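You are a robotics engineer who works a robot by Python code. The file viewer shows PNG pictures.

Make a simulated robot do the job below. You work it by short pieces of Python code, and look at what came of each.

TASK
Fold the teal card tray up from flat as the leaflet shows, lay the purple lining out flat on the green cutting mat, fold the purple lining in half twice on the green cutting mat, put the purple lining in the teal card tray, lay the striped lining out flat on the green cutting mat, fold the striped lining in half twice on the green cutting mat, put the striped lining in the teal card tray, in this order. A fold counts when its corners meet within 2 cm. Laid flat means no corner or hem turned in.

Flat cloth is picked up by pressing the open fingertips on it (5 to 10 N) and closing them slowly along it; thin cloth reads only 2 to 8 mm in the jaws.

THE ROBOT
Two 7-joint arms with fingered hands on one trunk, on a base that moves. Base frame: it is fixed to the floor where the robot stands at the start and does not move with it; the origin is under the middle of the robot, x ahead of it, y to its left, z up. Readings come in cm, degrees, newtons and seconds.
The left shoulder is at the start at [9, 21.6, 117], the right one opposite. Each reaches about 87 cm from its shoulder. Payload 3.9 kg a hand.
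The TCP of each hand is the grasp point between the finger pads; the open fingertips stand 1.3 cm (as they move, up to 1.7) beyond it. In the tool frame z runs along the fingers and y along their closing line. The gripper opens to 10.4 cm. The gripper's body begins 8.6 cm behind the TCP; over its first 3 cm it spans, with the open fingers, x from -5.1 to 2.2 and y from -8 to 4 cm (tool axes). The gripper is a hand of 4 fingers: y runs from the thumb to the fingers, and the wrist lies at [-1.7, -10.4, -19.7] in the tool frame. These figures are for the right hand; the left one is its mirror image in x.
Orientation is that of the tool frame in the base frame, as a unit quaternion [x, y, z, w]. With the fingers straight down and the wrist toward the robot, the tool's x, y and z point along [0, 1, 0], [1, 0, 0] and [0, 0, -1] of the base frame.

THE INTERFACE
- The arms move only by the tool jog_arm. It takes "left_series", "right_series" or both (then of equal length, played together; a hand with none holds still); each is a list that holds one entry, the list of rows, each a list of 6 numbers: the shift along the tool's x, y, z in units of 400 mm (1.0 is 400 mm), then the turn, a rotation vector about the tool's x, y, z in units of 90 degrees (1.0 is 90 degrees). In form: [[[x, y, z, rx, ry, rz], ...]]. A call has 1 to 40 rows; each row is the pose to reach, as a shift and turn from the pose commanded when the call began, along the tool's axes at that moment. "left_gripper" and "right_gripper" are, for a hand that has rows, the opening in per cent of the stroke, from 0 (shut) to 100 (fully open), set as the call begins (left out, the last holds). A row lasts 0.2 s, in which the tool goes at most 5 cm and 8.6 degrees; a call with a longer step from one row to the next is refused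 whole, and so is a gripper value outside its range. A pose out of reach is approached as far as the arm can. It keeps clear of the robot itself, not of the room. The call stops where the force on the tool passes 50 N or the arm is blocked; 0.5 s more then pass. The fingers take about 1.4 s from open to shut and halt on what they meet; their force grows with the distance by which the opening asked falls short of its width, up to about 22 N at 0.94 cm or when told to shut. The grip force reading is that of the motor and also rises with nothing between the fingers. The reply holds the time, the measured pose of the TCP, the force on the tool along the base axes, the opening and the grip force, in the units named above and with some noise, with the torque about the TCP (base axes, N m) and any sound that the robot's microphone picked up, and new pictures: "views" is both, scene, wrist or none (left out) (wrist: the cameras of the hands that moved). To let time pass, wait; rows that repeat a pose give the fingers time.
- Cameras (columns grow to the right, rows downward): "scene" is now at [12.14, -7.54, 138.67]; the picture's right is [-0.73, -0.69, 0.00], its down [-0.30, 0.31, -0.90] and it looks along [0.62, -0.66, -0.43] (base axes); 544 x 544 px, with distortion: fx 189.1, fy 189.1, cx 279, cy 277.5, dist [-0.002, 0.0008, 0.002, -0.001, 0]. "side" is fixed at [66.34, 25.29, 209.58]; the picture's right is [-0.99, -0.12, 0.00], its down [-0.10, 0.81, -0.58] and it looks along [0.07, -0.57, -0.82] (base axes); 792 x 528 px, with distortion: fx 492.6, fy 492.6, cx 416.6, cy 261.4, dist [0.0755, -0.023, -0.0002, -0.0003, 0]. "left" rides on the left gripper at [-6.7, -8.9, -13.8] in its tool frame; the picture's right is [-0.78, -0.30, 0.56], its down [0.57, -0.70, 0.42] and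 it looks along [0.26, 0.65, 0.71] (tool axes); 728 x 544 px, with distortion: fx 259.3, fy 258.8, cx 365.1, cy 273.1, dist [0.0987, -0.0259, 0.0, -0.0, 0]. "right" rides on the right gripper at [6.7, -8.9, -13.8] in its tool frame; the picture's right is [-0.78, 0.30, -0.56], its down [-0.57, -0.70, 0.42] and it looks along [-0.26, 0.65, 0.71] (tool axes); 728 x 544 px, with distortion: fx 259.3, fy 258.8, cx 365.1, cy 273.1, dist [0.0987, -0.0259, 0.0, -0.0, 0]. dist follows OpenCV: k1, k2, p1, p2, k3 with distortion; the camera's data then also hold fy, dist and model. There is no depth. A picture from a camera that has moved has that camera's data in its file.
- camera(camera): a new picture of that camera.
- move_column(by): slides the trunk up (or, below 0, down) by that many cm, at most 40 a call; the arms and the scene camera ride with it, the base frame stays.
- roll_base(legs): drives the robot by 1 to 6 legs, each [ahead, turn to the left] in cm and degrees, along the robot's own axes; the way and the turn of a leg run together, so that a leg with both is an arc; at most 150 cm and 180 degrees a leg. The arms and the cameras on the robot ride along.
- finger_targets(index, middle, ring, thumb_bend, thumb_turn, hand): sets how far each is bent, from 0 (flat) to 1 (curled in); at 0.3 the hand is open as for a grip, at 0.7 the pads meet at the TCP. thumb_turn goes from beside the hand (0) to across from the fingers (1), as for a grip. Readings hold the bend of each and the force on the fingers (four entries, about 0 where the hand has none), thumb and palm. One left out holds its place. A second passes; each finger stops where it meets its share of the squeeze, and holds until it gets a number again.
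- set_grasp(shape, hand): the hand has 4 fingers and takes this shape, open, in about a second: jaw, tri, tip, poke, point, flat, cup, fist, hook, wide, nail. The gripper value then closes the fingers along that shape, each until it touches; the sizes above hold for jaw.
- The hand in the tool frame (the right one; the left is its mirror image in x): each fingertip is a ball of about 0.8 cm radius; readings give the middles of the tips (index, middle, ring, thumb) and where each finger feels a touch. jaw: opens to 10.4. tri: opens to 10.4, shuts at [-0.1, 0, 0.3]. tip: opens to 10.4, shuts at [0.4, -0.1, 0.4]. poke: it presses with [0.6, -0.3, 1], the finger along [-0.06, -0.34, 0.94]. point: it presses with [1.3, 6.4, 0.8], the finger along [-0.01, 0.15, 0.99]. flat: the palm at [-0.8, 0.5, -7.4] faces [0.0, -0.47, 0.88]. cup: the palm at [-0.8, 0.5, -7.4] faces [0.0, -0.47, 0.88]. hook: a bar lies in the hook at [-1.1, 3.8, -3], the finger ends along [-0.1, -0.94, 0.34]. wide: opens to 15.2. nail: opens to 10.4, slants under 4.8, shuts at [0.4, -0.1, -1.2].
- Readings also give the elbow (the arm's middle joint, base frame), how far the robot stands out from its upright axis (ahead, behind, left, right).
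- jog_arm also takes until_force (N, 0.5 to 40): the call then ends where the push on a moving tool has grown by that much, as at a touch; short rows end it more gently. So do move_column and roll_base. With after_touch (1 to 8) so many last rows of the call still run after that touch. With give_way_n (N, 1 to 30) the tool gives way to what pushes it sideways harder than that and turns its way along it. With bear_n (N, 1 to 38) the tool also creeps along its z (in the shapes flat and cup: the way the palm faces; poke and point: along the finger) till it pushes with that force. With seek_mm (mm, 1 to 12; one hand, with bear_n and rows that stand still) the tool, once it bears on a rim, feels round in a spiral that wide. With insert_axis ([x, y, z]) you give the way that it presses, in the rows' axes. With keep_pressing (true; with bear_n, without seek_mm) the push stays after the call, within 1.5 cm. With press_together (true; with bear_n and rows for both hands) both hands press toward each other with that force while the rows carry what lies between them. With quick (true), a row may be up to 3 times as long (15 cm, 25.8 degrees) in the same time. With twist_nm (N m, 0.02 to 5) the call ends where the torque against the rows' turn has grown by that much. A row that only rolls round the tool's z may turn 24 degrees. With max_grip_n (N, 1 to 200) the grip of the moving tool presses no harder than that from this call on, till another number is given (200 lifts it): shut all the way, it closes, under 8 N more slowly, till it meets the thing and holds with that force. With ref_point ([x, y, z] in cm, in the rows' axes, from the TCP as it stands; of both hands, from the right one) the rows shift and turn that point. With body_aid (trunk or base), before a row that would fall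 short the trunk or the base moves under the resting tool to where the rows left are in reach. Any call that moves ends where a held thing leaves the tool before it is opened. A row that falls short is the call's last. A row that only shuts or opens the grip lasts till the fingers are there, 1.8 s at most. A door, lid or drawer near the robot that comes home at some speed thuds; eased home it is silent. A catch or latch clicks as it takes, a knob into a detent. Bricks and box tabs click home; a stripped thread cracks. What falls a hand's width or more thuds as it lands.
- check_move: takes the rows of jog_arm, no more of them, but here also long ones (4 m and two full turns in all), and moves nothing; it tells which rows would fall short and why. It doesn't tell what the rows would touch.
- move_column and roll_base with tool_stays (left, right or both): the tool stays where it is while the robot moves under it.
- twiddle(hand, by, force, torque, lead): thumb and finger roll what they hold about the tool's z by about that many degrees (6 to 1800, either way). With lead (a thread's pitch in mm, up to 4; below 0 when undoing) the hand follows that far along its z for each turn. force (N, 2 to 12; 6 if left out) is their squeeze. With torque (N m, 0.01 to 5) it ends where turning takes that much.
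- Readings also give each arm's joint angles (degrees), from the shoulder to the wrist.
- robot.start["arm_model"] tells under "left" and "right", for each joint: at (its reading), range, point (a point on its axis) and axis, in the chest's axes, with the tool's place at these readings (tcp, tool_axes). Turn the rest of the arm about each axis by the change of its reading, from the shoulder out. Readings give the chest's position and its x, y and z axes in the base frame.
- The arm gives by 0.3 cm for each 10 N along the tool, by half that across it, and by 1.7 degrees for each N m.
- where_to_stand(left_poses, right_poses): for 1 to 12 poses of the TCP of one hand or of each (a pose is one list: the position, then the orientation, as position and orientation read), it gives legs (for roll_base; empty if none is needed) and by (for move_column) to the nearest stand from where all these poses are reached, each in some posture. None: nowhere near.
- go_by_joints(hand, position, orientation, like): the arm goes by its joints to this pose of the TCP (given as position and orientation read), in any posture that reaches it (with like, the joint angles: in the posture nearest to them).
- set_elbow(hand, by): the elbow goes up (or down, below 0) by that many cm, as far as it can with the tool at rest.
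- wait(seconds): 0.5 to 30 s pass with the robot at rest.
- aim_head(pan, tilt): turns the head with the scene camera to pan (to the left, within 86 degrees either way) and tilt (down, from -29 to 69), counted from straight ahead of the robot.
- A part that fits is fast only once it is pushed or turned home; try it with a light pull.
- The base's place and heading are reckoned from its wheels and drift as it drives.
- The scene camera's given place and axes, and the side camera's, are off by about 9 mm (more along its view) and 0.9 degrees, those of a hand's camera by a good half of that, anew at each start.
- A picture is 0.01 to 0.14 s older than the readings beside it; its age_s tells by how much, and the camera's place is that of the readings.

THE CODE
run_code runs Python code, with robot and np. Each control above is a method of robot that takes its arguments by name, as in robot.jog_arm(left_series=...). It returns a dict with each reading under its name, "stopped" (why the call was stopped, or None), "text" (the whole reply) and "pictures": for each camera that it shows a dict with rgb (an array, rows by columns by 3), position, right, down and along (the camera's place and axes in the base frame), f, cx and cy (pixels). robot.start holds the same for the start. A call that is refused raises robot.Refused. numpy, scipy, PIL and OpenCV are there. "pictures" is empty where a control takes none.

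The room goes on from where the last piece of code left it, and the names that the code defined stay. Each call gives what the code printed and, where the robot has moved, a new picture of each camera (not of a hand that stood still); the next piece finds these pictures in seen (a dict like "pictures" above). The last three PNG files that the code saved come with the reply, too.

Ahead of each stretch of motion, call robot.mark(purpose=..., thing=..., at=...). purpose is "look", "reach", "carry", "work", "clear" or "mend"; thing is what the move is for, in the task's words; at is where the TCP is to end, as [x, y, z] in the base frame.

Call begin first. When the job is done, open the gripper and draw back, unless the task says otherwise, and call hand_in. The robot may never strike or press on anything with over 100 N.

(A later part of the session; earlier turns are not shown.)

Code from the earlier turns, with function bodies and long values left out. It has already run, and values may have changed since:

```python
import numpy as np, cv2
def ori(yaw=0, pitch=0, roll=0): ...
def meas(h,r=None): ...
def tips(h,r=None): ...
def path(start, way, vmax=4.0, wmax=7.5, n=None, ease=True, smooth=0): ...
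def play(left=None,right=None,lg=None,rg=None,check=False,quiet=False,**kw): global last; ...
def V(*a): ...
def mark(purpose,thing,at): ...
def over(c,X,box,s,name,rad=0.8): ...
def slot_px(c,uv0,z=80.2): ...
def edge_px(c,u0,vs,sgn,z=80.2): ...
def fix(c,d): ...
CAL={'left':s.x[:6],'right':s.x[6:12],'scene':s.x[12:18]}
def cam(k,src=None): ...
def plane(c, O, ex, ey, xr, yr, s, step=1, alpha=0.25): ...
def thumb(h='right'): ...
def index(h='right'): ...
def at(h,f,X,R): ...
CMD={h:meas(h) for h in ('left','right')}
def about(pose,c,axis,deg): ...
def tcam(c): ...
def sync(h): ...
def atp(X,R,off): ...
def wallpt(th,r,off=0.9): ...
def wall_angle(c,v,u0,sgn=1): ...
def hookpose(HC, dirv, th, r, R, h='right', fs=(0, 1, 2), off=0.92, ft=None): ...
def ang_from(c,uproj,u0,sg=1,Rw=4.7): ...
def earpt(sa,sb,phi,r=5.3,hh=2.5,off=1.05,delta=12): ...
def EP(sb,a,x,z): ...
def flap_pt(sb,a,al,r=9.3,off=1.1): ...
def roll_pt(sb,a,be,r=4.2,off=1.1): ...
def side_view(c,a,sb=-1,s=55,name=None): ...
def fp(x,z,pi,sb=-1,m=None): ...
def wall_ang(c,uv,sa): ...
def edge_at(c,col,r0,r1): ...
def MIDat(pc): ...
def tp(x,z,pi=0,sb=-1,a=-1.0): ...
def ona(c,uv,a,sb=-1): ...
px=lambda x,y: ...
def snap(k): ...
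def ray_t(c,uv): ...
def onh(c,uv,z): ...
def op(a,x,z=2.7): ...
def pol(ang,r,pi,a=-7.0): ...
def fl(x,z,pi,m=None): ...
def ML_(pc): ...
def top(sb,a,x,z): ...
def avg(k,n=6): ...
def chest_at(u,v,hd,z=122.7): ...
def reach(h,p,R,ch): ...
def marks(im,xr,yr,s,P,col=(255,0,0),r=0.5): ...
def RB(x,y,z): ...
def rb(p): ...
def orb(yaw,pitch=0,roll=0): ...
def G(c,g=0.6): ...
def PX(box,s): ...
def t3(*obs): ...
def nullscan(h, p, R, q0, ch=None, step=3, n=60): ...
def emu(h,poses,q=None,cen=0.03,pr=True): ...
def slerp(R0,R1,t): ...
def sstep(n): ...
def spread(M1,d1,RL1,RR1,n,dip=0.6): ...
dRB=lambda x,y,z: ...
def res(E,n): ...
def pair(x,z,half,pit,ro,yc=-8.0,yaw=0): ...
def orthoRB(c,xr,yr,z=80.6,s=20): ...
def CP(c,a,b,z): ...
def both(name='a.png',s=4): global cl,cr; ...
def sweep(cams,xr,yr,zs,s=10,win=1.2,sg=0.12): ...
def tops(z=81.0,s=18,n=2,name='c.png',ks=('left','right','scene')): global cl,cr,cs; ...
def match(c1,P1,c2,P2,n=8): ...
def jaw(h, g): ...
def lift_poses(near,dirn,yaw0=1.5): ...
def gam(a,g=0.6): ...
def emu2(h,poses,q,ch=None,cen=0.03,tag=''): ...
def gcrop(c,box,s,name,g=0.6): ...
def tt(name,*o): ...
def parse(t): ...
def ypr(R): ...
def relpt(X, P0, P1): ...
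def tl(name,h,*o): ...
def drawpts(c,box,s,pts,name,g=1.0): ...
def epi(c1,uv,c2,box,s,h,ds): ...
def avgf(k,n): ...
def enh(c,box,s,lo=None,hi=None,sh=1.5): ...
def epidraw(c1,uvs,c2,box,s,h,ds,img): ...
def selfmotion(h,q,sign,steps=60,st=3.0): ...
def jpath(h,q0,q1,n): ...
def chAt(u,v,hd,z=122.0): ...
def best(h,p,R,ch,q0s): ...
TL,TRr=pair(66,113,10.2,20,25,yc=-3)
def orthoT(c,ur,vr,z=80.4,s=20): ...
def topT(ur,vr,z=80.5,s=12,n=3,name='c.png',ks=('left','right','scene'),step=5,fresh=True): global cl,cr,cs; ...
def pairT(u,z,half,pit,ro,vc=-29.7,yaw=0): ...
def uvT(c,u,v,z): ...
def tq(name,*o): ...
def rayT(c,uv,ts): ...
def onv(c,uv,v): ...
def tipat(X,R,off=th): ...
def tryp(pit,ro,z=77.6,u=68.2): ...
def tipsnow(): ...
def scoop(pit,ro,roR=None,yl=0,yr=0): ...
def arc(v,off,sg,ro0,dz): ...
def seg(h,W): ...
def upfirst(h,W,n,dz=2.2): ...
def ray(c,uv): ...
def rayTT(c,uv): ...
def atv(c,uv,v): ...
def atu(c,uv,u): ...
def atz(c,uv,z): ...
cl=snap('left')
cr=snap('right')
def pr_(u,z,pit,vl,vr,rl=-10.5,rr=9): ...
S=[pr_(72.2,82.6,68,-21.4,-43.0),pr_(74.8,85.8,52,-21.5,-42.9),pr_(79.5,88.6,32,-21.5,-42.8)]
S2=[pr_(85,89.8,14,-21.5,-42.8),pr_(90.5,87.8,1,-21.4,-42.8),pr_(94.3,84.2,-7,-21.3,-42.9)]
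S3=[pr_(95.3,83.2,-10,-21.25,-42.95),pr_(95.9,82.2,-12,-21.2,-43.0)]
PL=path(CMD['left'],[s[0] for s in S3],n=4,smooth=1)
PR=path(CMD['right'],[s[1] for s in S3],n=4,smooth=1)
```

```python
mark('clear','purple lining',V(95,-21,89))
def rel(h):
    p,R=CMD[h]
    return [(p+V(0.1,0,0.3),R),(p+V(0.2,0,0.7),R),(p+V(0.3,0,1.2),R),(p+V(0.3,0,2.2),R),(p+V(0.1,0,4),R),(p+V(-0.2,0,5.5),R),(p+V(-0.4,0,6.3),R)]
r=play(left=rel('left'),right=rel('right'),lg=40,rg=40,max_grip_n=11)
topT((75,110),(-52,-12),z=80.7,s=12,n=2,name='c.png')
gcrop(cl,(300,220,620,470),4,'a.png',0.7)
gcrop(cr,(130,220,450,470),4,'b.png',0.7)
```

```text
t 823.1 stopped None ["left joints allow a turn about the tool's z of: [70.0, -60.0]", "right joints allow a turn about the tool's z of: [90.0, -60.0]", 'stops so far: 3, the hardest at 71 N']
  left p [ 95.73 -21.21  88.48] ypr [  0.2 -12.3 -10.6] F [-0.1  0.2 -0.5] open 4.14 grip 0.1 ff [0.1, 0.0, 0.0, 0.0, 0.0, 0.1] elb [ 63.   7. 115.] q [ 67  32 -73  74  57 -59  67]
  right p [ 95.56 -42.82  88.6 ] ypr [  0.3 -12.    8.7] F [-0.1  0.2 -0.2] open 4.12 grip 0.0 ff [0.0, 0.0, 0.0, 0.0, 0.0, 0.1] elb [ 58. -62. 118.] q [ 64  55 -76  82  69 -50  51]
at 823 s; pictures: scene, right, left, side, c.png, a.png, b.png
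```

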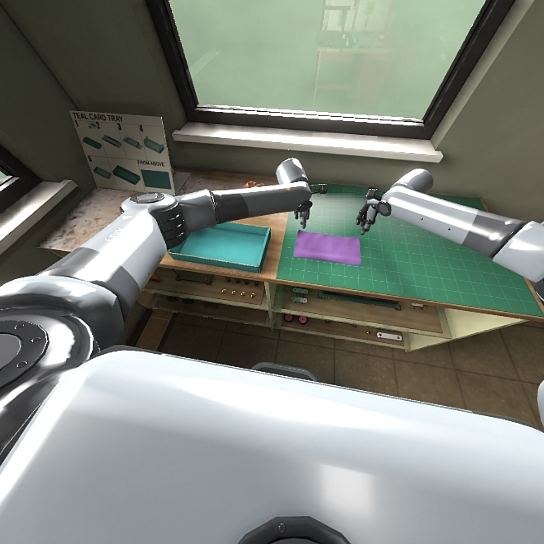

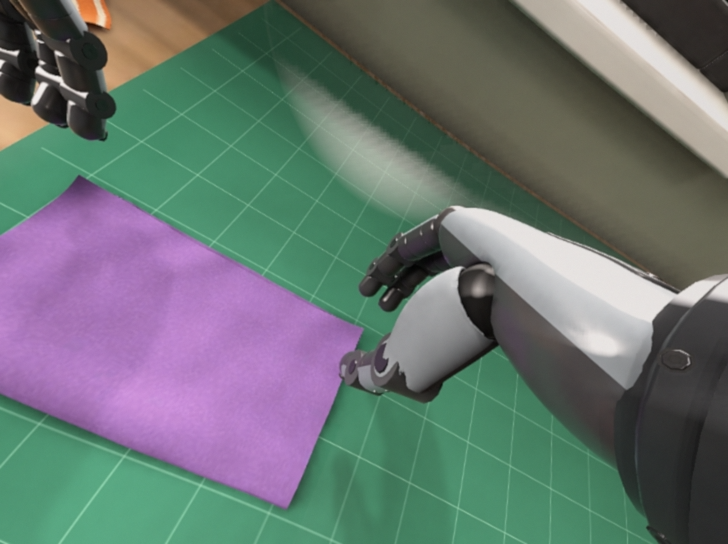

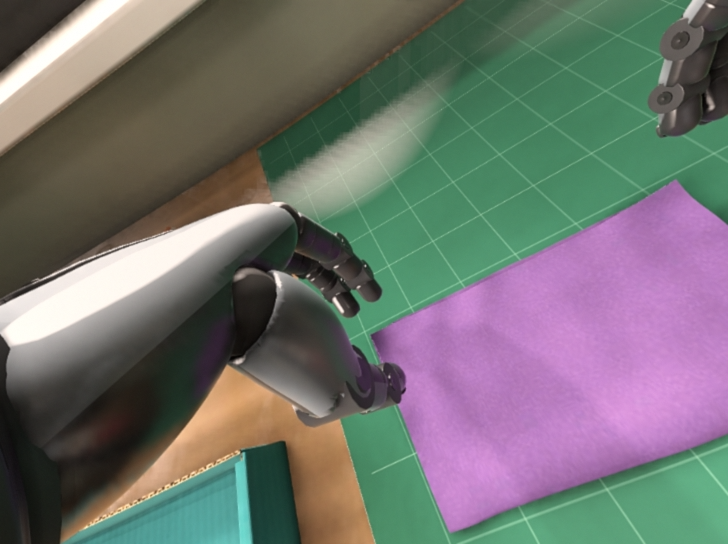

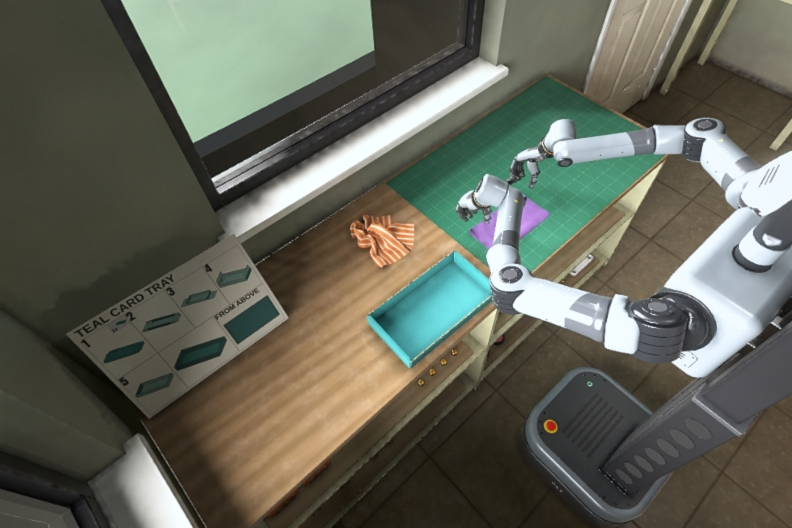

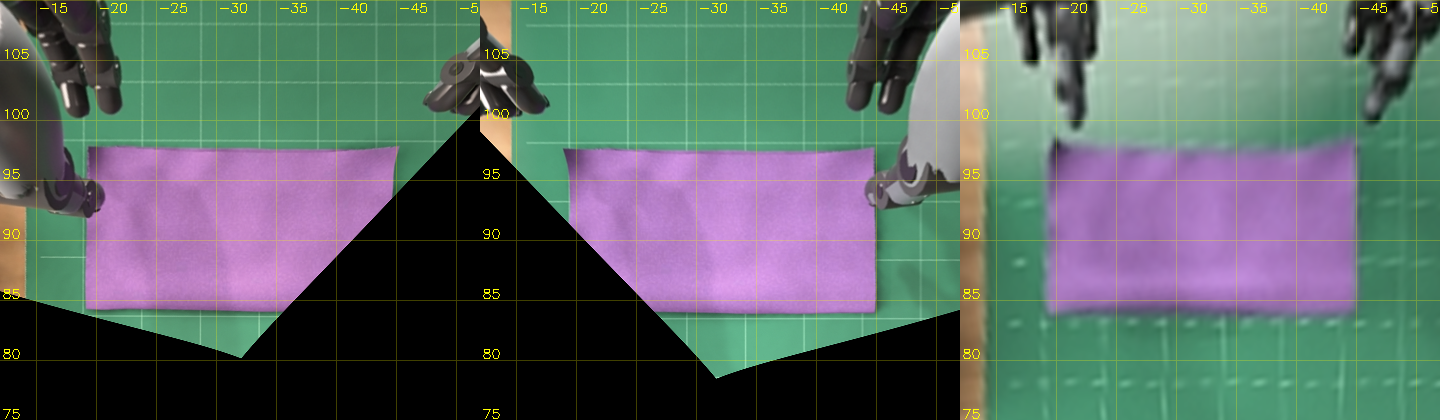

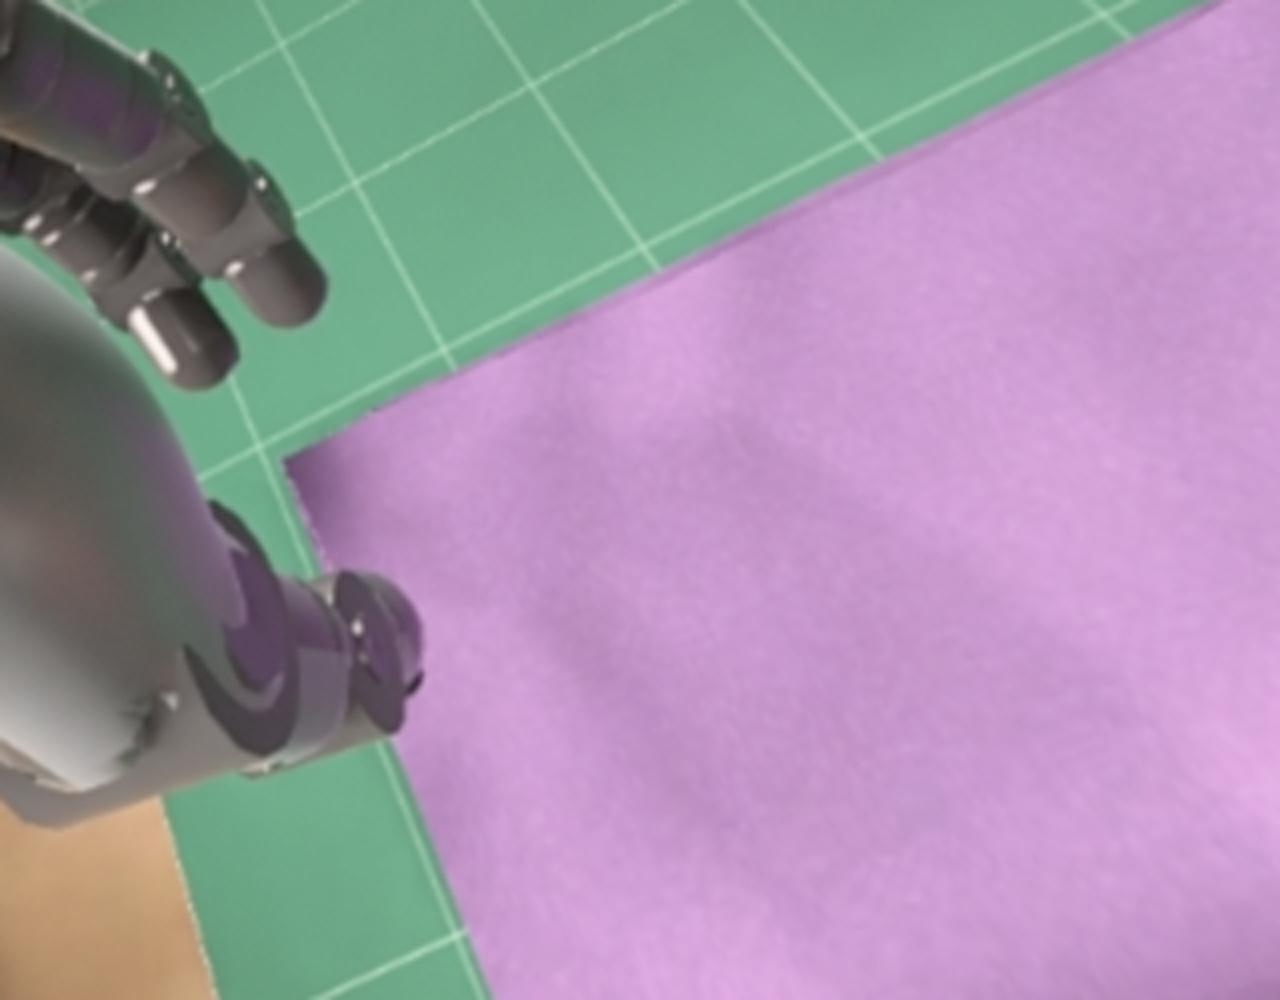

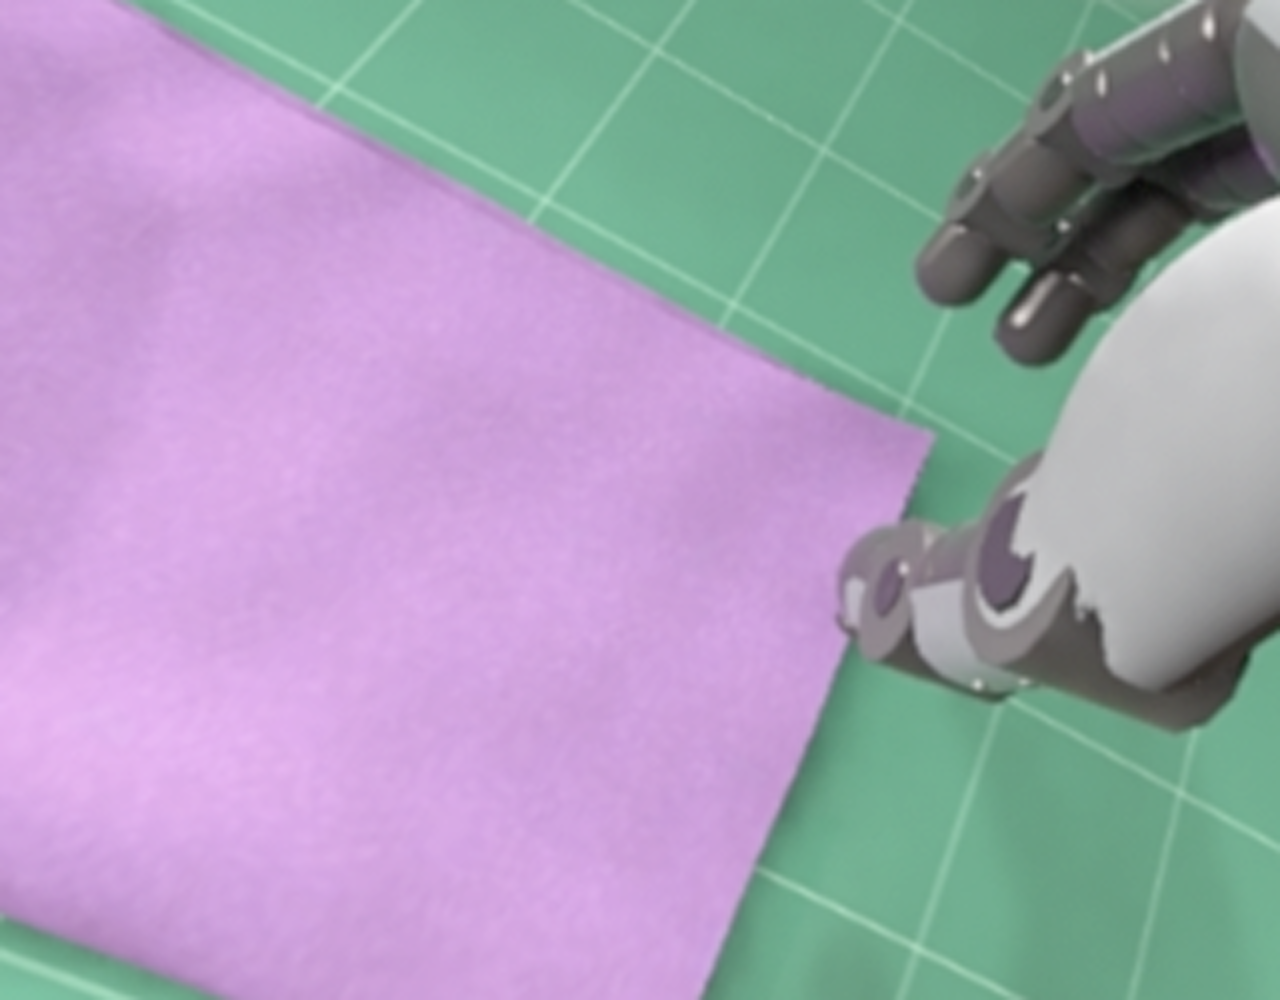

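```python
tq('FLtop',(cl,(371.3,334.8)),(cr,(79,176)))
tq('FRtop',(cl,(676,181)),(cr,(363.5,328.5)))
def rot2(th):
    c,s=np.cos(np.radians(th)),np.sin(np.radians(th)); return np.array([[c,-s],[s,c]])
def turnpose(s,C0,C1,th0,th1,aL,aR,z,yl=(-42,-8),yr=(8,42),pit=22,lag=1.6):
    th=th0+(th1-th0)*s
    C=np.array([C0[0]+(C1[0]-C0[0])*s**lag, C0[1]+(C1[1]-C0[1])*s])
    a=C+rot2(th)@aL; b=C+rot2(th)@aR
    RL=ori(yl[0]+(yl[1]-yl[0])*s,pit,-6); RR=ori(yr[0]+(yr[1]-yr[0])*s,pit,6)
    return tipat(V(a[0],a[1],z),RL),tipat(V(b[0],b[1],z),RR)
C0=(90.85,-32.0); C1=(83.5,-27.5); aL=np.array([2.6,7.7]); aR=np.array([-2.6,-8.7])
TP=lambda s,z=81.55: turnpose(s,C0,C1,0,90,aL,aR,z)
l0,r0=TP(0)
WL=[(l0[0]+V(0,0,3),l0[1]),l0]; WR=[(r0[0]+V(0,0,3),r0[1]),r0]
PL=path(CMD['left'],WL,n=10,smooth=1); PR=path(CMD['right'],WR,n=10,smooth=1)
ss=[sstep(x) for x in np.linspace(0,1,21)[1:]]
TL=[TP(s)[0] for s in ss]; TR_=[TP(s)[1] for s in ss]
r=play(left=PL+TL,right=PR+TR_,check=True,quiet=True)
print(l0[0],r0[0],TL[-1][0],TR_[-1][0])
```

```text
FLtop [ 97.41 -19.6   81.46] [0.1 0.1]
FRtop [ 97.55 -44.7   81.2 ] [0.01 0.01]
code340:7: RuntimeWarning: invalid value encountered in power
  C=np.array([C0[0]+(C1[0]-C0[0])*s**lag, C0[1]+(C1[1]-C0[1])*s])
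Traceback (most recent call last):
  File "code340", line 17, in <module>
    TL=[TP(s)[0] for s in ss]; TR_=[TP(s)[1] for s in ss]
        ~~^^^
  File "code340", line 12, in <lambda>
    TP=lambda s,z=81.55: turnpose(s,C0,C1,0,90,aL,aR,z)
                         ~~~~~~~~^^^^^^^^^^^^^^^^^^^^^^
  File "code340", line 8, in turnpose
    a=C+rot2(th)@aL; b=C+rot2(th)@aR
        ~~~~~~~~^~~
ValueError: matmul: Input operand 1 has a mismatch in its core dimension 0, with gufunc signature (n?,k),(k,m?)->(n?,m?) (size 2 is different from 1)
at 823 s; pictures: none, as the robot has not moved
```

```python
def ease(n):
    x=np.linspace(0,1,n+1)[1:]
    return list(0.55*x+0.45*(3*x**2-2*x**3))
ss=ease(20)
TL=[TP(s)[0] for s in ss]; TR_=[TP(s)[1] for s in ss]
r=play(left=PL+TL,right=PR+TR_,check=True,quiet=True)
print(l0[0],r0[0],TL[-1][0],TR_[-1][0])
```

```text
every row is in reach
left fingertips at the last pose, as now bent (base frame): [[43.9, -71.4, 83.3], [45.5, -70.1, 83.1], [47.0, -68.6, 83.3], [40.9, -66.7, 81.2]]
right fingertips at the last pose, as now bent (base frame): [[55.1, -81.2, 83.2], [55.3, -83.2, 83.0], [55.3, -85.3, 83.1], [49.7, -82.3, 81.0]]
[ 94.31 -25.02  82.39] [ 89.36 -40.58  82.39] [ 76.91 -25.02  82.39] [ 93.06 -29.38  82.39]
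at 823 s; pictures: scene, side
```

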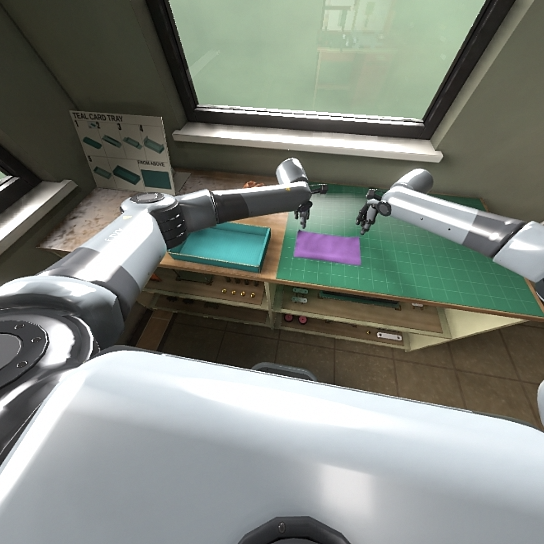

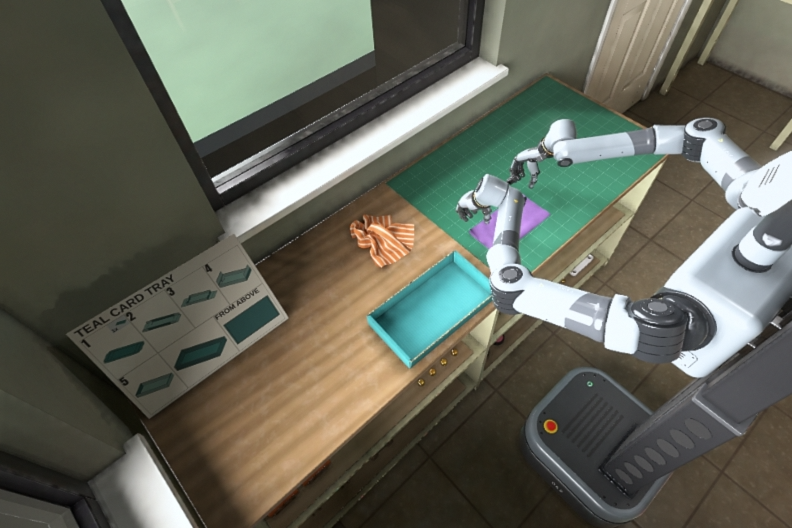

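```python
mark('reach','purple lining',l0[0])
r=play(left=PL,right=PR,lg=9,rg=9)
print(tips('left')[3],tips('right')[3])
mark('work','purple lining',TL[-1][0])
r=play(left=[l0]*3+TL[:10],right=[r0]*3+TR_[:10],bear_n=3.5)
print(tips('left')[3],tips('right')[3],CMD['left'][0]-TL[9][0],CMD['right'][0]-TR_[9][0])
topT((65,110),(-52,-12),z=80.7,s=12,n=1,name='c.png')
```

```text
t 825.5 stopped None ["left joints allow a turn about the tool's z of: [60.0, -120.0]", "right joints allow a turn about the tool's z of: [180.0, -330.0]", 'stops so far: 3, the hardest at 71 N']
  left p [ 94.3  -25.1   82.41] ypr [-41.9  21.6  -6.2] F [-0.2 -0.6  0.1] open 0.86 grip 0.2 ff [0.0, 0.1, 0.1, 0.0, 0.0, 0.0] elb [ 59.  10. 108.] q [ 52  34 -78  74  32  -9  43]
  right p [ 89.36 -40.55  82.51] ypr [ 8.7 22.   5.6] F [-0.   0.5  0.5] open 0.89 grip 0.0 ff [0.0, 0.0, 0.0, 0.0, 0.1, 0.0] elb [ 47. -66. 107.] q [ 26  56 -61  96 -16 -28  91]
[ 93.46 -24.33  81.72] [ 88.22 -40.7   81.71]
t 828.6 stopped None ["left joints allow a turn about the tool's z of: [270.0, -60.0]", "right joints allow a turn about the tool's z of: [180.0, -90.0]", 'stops so far: 3, the hardest at 71 N']
  left p [ 86.35 -23.55  81.94] ypr [-24.7  22.2  -5.9] F [ 4.1  0.4 14. ] open 0.85 grip 0.0 ff [0.1, 0.0, 0.0, 0.0, 1.5, 0.0] elb [47. 11. 98.] q [ 21  28 -53  94  -5 -33  53]
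  right p [ 93.76 -37.09  82.16] ypr [25.2 21.8  5.8] F [-0.3  0.1  0.3] open 0.99 grip 0.1 ff [0.0, 0.0, 0.0, 0.1, 0.0, 0.0] elb [ 52. -64. 109.] q [ 39  52 -70  81  -8  -7  84]
[ 85.55 -23.27  81.41] [ 92.75 -37.45  81.45] [ 0.5  -0.69 -0.82] [ 0.    0.22 -0.24]
at 829 s; pictures: scene, right, left, side, c.png
```

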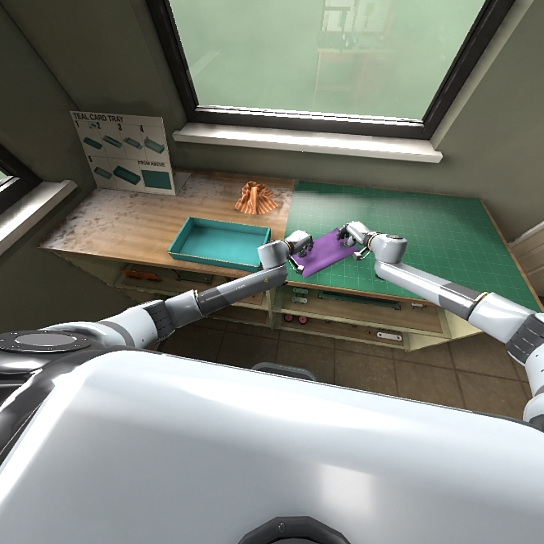

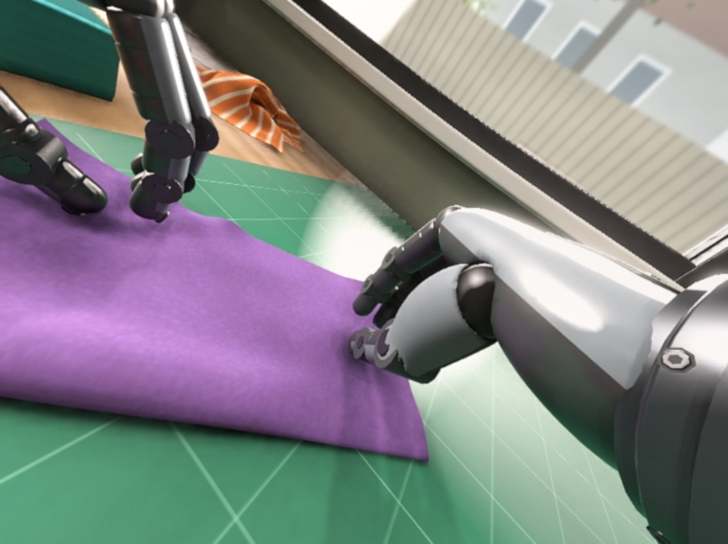

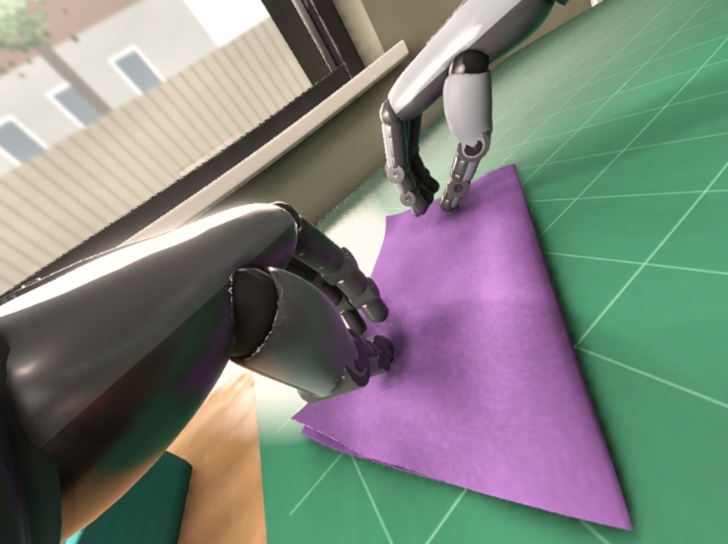

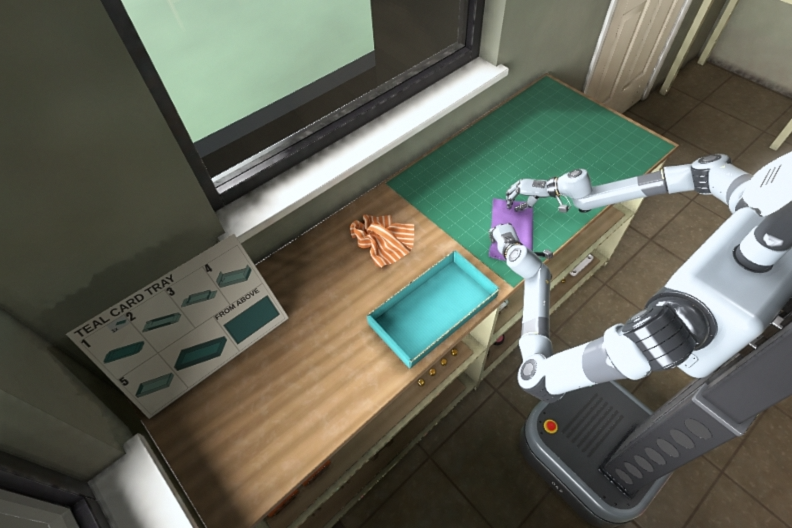

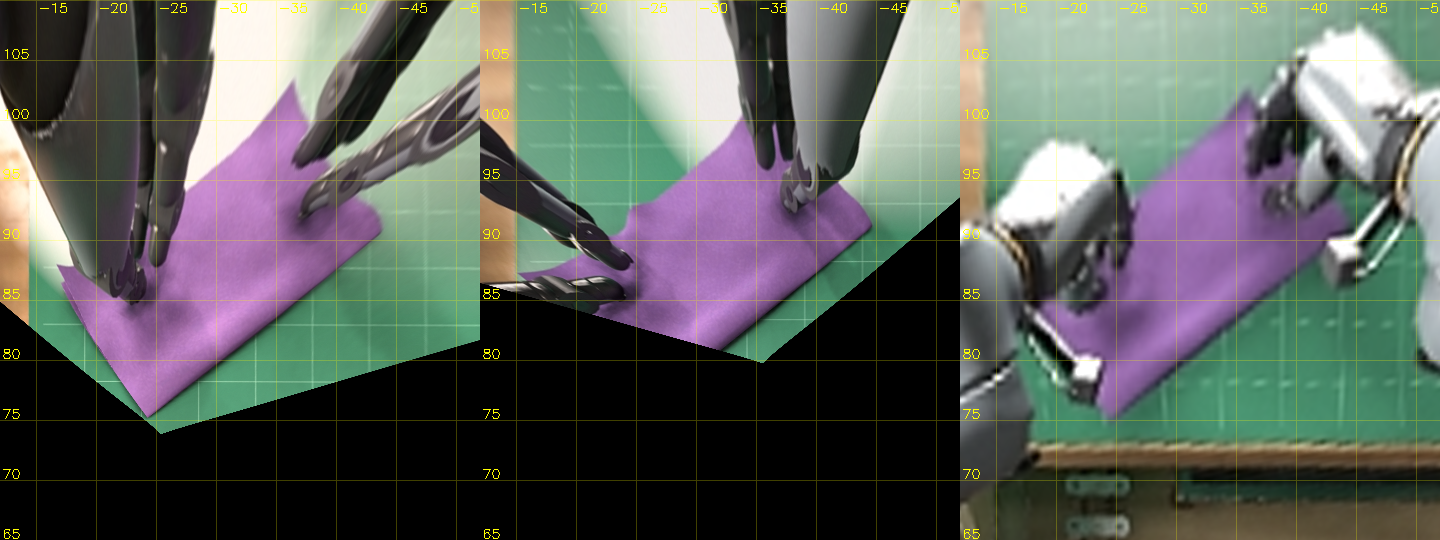

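```python
def turn2(th0,th1,C0,C1,yl1,yr1,n,lag=1.3,spreadcm=0.2):
    out=[]
    tl_,tr_=tips('left')[3],tips('right')[3]
    aL=rot2(-th0)@(tl_[:2]-np.array(C0)); aR=rot2(-th0)@(tr_[:2]-np.array(C0))
    d=(aL-aR)/np.linalg.norm(aL-aR)
    print('aL,aR',aL,aR)
    for h,a,y1,t0,sg in (('left',aL,yl1,tl_,1),('right',aR,yr1,tr_,-1)):
        p0,R0=CMD[h]; y0,pi0,ro0=ypr(R0)
        pm,Rm=meas(h); off=(t0-pm)@Rm
        L=[]
        for s in ease(n):
            th=th0+(th1-th0)*s
            C=np.array([C0[0]+(C1[0]-C0[0])*s**lag, C0[1]+(C1[1]-C0[1])*s])
            X=C+rot2(th)@(a+sg*d*spreadcm*s/2)
            R=ori(y0+(y1-y0)*s,pi0,ro0)
            dxy=X-t0[:2]
            L.append((p0+R0@off-R@off+V(dxy[0],dxy[1],0),R))
        out.append(L)
    return out
TL,TR_=turn2(38.3,90,(88.35,-29.9),(83.6,-27.5),-12,48,16)
PL=[CMD['left']]*2+TL+[TL[-1]]*2; PR=[CMD['right']]*2+TR_+[TR_[-1]]*2
r=play(left=PL,right=PR,check=True,quiet=True)
if 'every row' in r['text']:
    r=play(left=PL,right=PR,bear_n=4)
    print(tips('left')[3],tips('right')[3])
    topT((65,105),(-45,-10),z=80.7,s=14,n=1,name='c.png')
```

```text
aL,aR [1.91 6.94] [-1.23 -8.65]
every row is in reach
left fingertips at the last pose, as now bent (base frame): [[42.8, -70.7, 81.3], [44.3, -69.6, 81.1], [45.9, -68.4, 81.3], [42.0, -68.4, 80.4]]
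right fingertips at the last pose, as now bent (base frame): [[54.3, -80.5, 82.3], [54.8, -82.3, 82.1], [55.0, -84.3, 82.3], [52.1, -81.6, 81.3]]
t 833.7 stopped None ["left joints allow a turn about the tool's z of: [220.0, -40.0]", "right joints allow a turn about the tool's z of: [170.0, -50.0]", 'stops so far: 3, the hardest at 71 N']
  left p [ 76.91 -25.41  82.4 ] ypr [-12.1  21.7  -6. ] F [1.2 0.9 9.4] open 0.9 grip 0.1 ff [0.0, 0.1, 0.0, 0.1, 0.0, 0.0] elb [38.  7. 94.] q [  3  19 -53 105 -31 -48  61]
  right p [ 93.13 -28.05  82.13] ypr [48.2 21.7  6.1] F [-1.5  0.1  3.9] open 1.01 grip 0.0 ff [0.1, 0.0, 0.0, 0.0, 0.0, 0.0] elb [ 58. -59. 111.] q [ 53  44 -85  68  -5  14  80]
[ 75.54 -25.24  81.44] [ 92.37 -28.95  81.36]
at 834 s; pictures: scene, right, left, side, c.png
```

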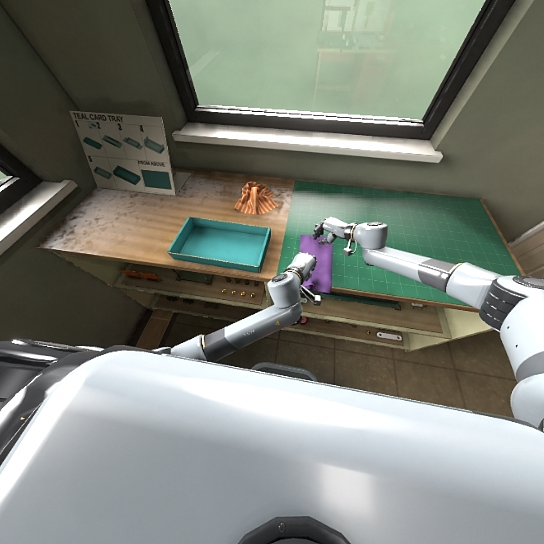

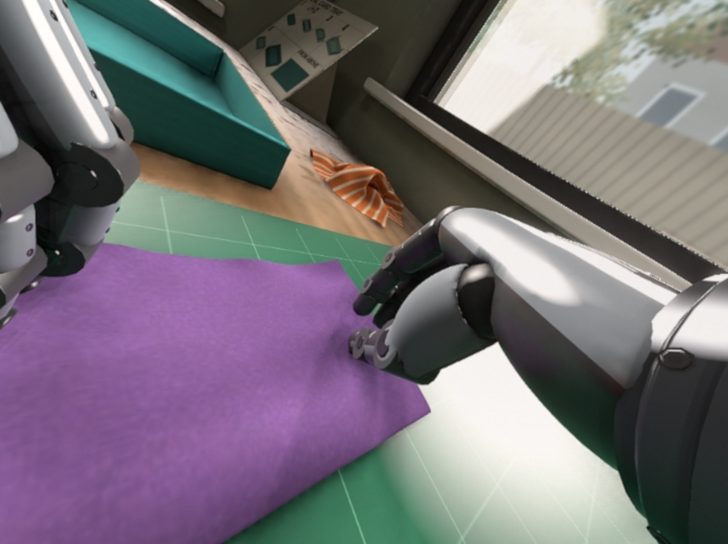

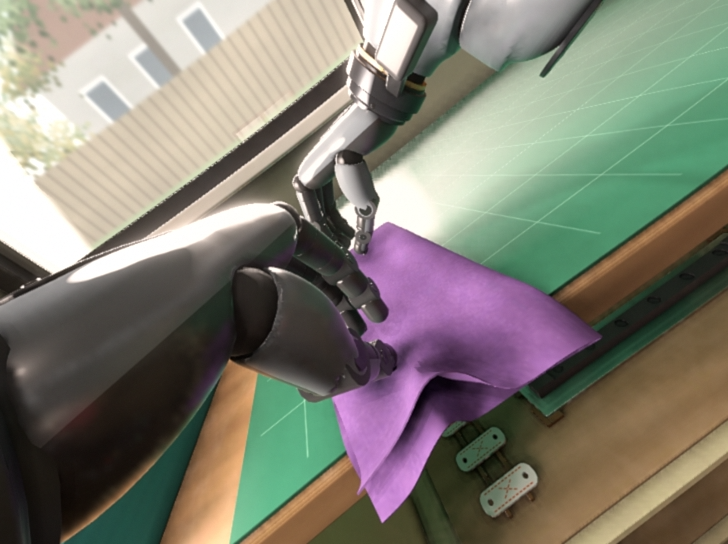

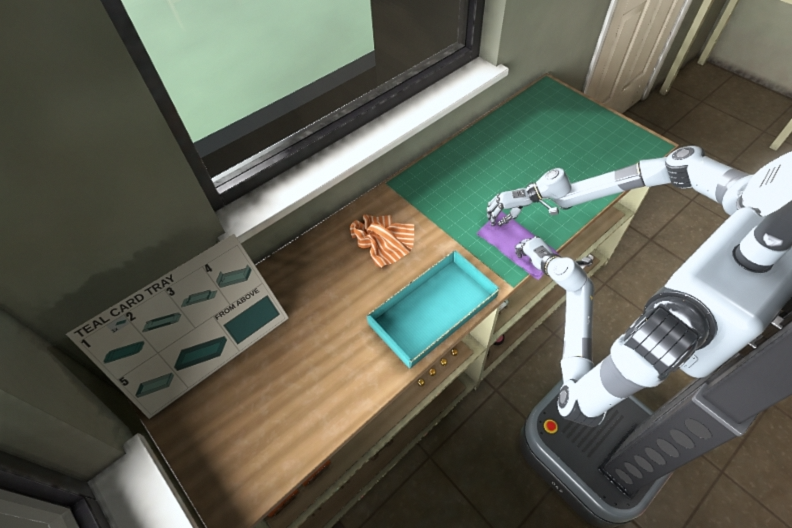

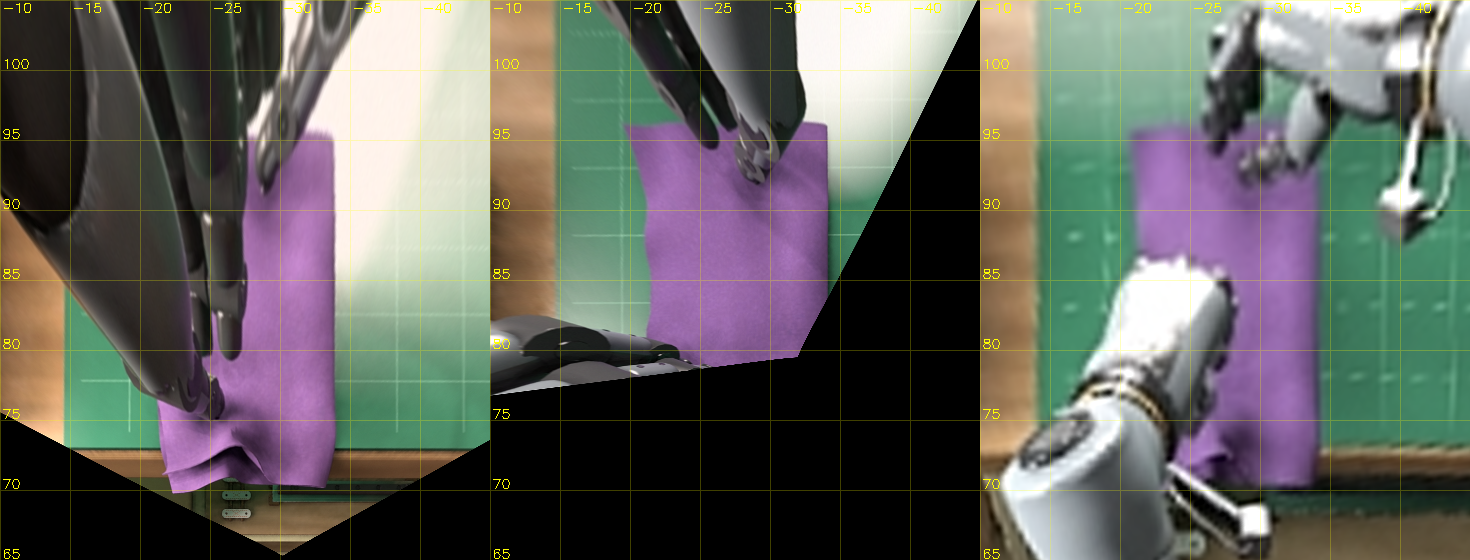

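```python
def plan_pre(pit,rl,rr,vl=-22.6,vr=-32.2,u=67.8,z=80.2,n=14):
    RL=ori(0,pit,rl); RR=ori(0,pit,rr)
    EL=(V(u,vl,z),RL); ER=(V(u,vr,z),RR)
    WL=[(V(71,-23,86),ori(-6,38,-14)),(V(67,vl+0.3,84),ori(0,pit-10,rl)),EL]
    WR=[(V(86,-34,88),ori(30,28,14)),(V(75,-34.5,87.5),ori(10,42,20)),(V(67.5,vr-0.6,84),ori(0,pit-10,rr)),ER]
    PL=upfirst('left',WL,n); PR=upfirst('right',WR,n)
    fl=[(V(71.9,vl,80.9),RL),(V(72.2,vl,82.6),RL),(V(74.5,vl,85.5),ori(0,50,rl)),(V(79,vl,88),ori(0,30,rl)),(V(84,vl,89),ori(0,12,rl)),(V(89,vl,87),ori(0,0,rl)),(V(94.5,vl,82.6),ori(0,-10,rl))]
    fr=[(V(p[0],vr,p[2]),ori(0,ypr(R)[1],rr)) for p,R in fl]
    return PL,PR,path(EL,fl,n=22),path(ER,fr,n=22)
for a in ((68,-20,20),(64,-24,20),(62,-22,22)):
    PL,PR,FL_,FR_=plan_pre(*a)
    print(a); r=play(left=PL+FL_,right=PR+FR_,check=True,quiet=True)
```

```text
(68, -20, 20)
every row is in reach
left fingertips at the last pose, as now bent (base frame): [[58.2, -79.4, 82.0], [59.3, -78.0, 81.3], [60.6, -76.5, 81.0], [56.6, -77.1, 82.2]]
right fingertips at the last pose, as now bent (base frame): [[53.1, -85.6, 82.3], [51.9, -86.9, 81.6], [50.6, -88.4, 81.3], [50.6, -84.5, 82.5]]
(64, -24, 20)
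every row is in reach
left fingertips at the last pose, as now bent (base frame): [[58.2, -79.5, 82.0], [59.3, -78.0, 81.3], [60.5, -76.5, 80.8], [56.5, -77.1, 82.2]]
right fingertips at the last pose, as now bent (base frame): [[53.1, -85.6, 82.3], [51.9, -86.9, 81.6], [50.6, -88.4, 81.3], [50.6, -84.5, 82.5]]
(62, -22, 22)
every row is in reach
left fingertips at the last pose, as now bent (base frame): [[58.2, -79.4, 82.0], [59.3, -78.0, 81.3], [60.6, -76.5, 80.9], [56.6, -77.1, 82.2]]
right fingertips at the last pose, as now bent (base frame): [[53.1, -85.6, 82.3], [51.9, -86.9, 81.6], [50.6, -88.4, 81.2], [50.6, -84.5, 82.5]]
at 834 s; pictures: scene, side
```

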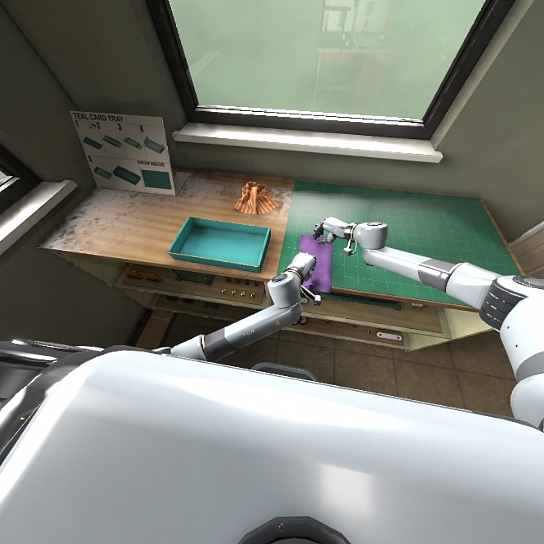

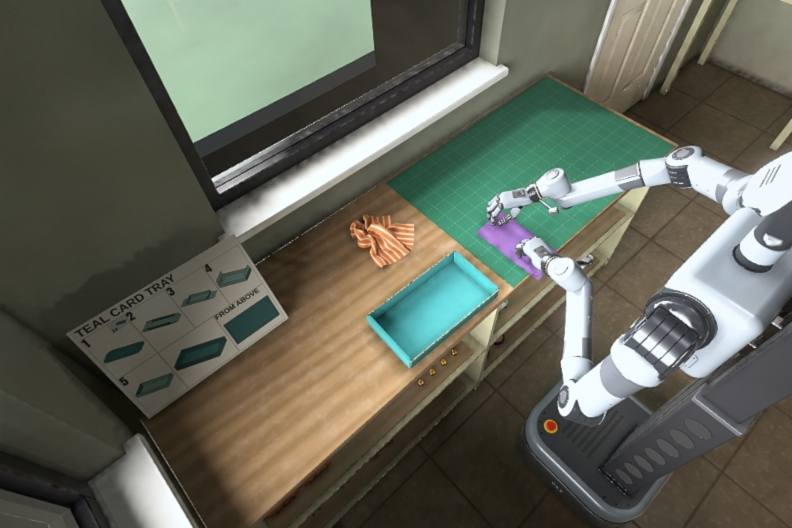

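```python
PL,PR,FL_,FR_=plan_pre(68,-20,20)
mark('reach','purple lining',V(71.9,-22.6,80.9))
r=play(left=PL[:3],right=PR[:3])
r=play(left=PL[3:],right=PR[3:],lg=45,rg=45)
print(tips('left'),tips('right'))
topT((65,105),(-45,-10),z=80.7,s=20,n=2,name='c.png',ks=('scene',))
cl=avgf('left',2); cr=avgf('right',2)
gcrop(cl,(330,200,600,400),5,'a.png',0.55)
gcrop(cr,(130,200,400,400),5,'b.png',0.55)
```

```text
t 834.8 stopped None ["left joints allow a turn about the tool's z of: [210.0, -40.0]", "right joints allow a turn about the tool's z of: [190.0, -60.0]", 'stops so far: 3, the hardest at 71 N']
  left p [ 76.71 -25.44  84.94] ypr [-12.1  21.5  -6. ] F [-0.3 -0.7  0.9] open 1.13 grip 0.0 ff [0.0, 0.0, 0.0, 0.0, 0.0, 0.0] elb [38.  7. 94.] q [  3  19 -53 110 -28 -53  58]
  right p [ 92.87 -28.05  84.89] ypr [48.3 21.7  5.9] F [-0.3  0.2 -0.1] open 0.74 grip 0.1 ff [0.0, 0.0, 0.0, 0.1, 0.0, 0.0] elb [ 58. -61. 113.] q [ 56  49 -87  74  -6  12  84]
t 839.5 stopped None ["left joints allow a turn about the tool's z of: [290.0, -50.0]", "right joints allow a turn about the tool's z of: [30.0, -130.0]", 'stops so far: 3, the hardest at 71 N']
  left p [ 67.81 -22.64  79.86] ypr [  0.2  68.  -19.6] F [-0.4 -0.2 -0.6] open 4.66 grip 0.1 ff [0.1, 0.0, 0.0, 0.1, 0.1, 0.0] elb [33. 11. 95.] q [  -6   27  -56   81 -128  -61  154]
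  right p [ 67.79 -32.28  80.15] ypr [ 0.1 68.4 20.1] F [-0.  -0.3 -0.6] open 4.26 grip 0.1 ff [0.1, 0.1, 0.1, 0.0, 0.0, 0.0] elb [ 20. -47.  97.] q [-34   9 -30  94   3  46  -1]
[[ 69.06 -23.75  82.71]
 [ 69.54 -21.68  82.42]
 [ 69.93 -19.68  82.34]
 [ 66.86 -22.72  76.79]] [[ 68.95 -31.21  83.04]
 [ 69.64 -33.18  82.86]
 [ 70.01 -35.24  82.66]
 [ 66.91 -32.11  77.07]]
at 840 s; pictures: scene, right, left, side, c.png, a.png, b.png
```

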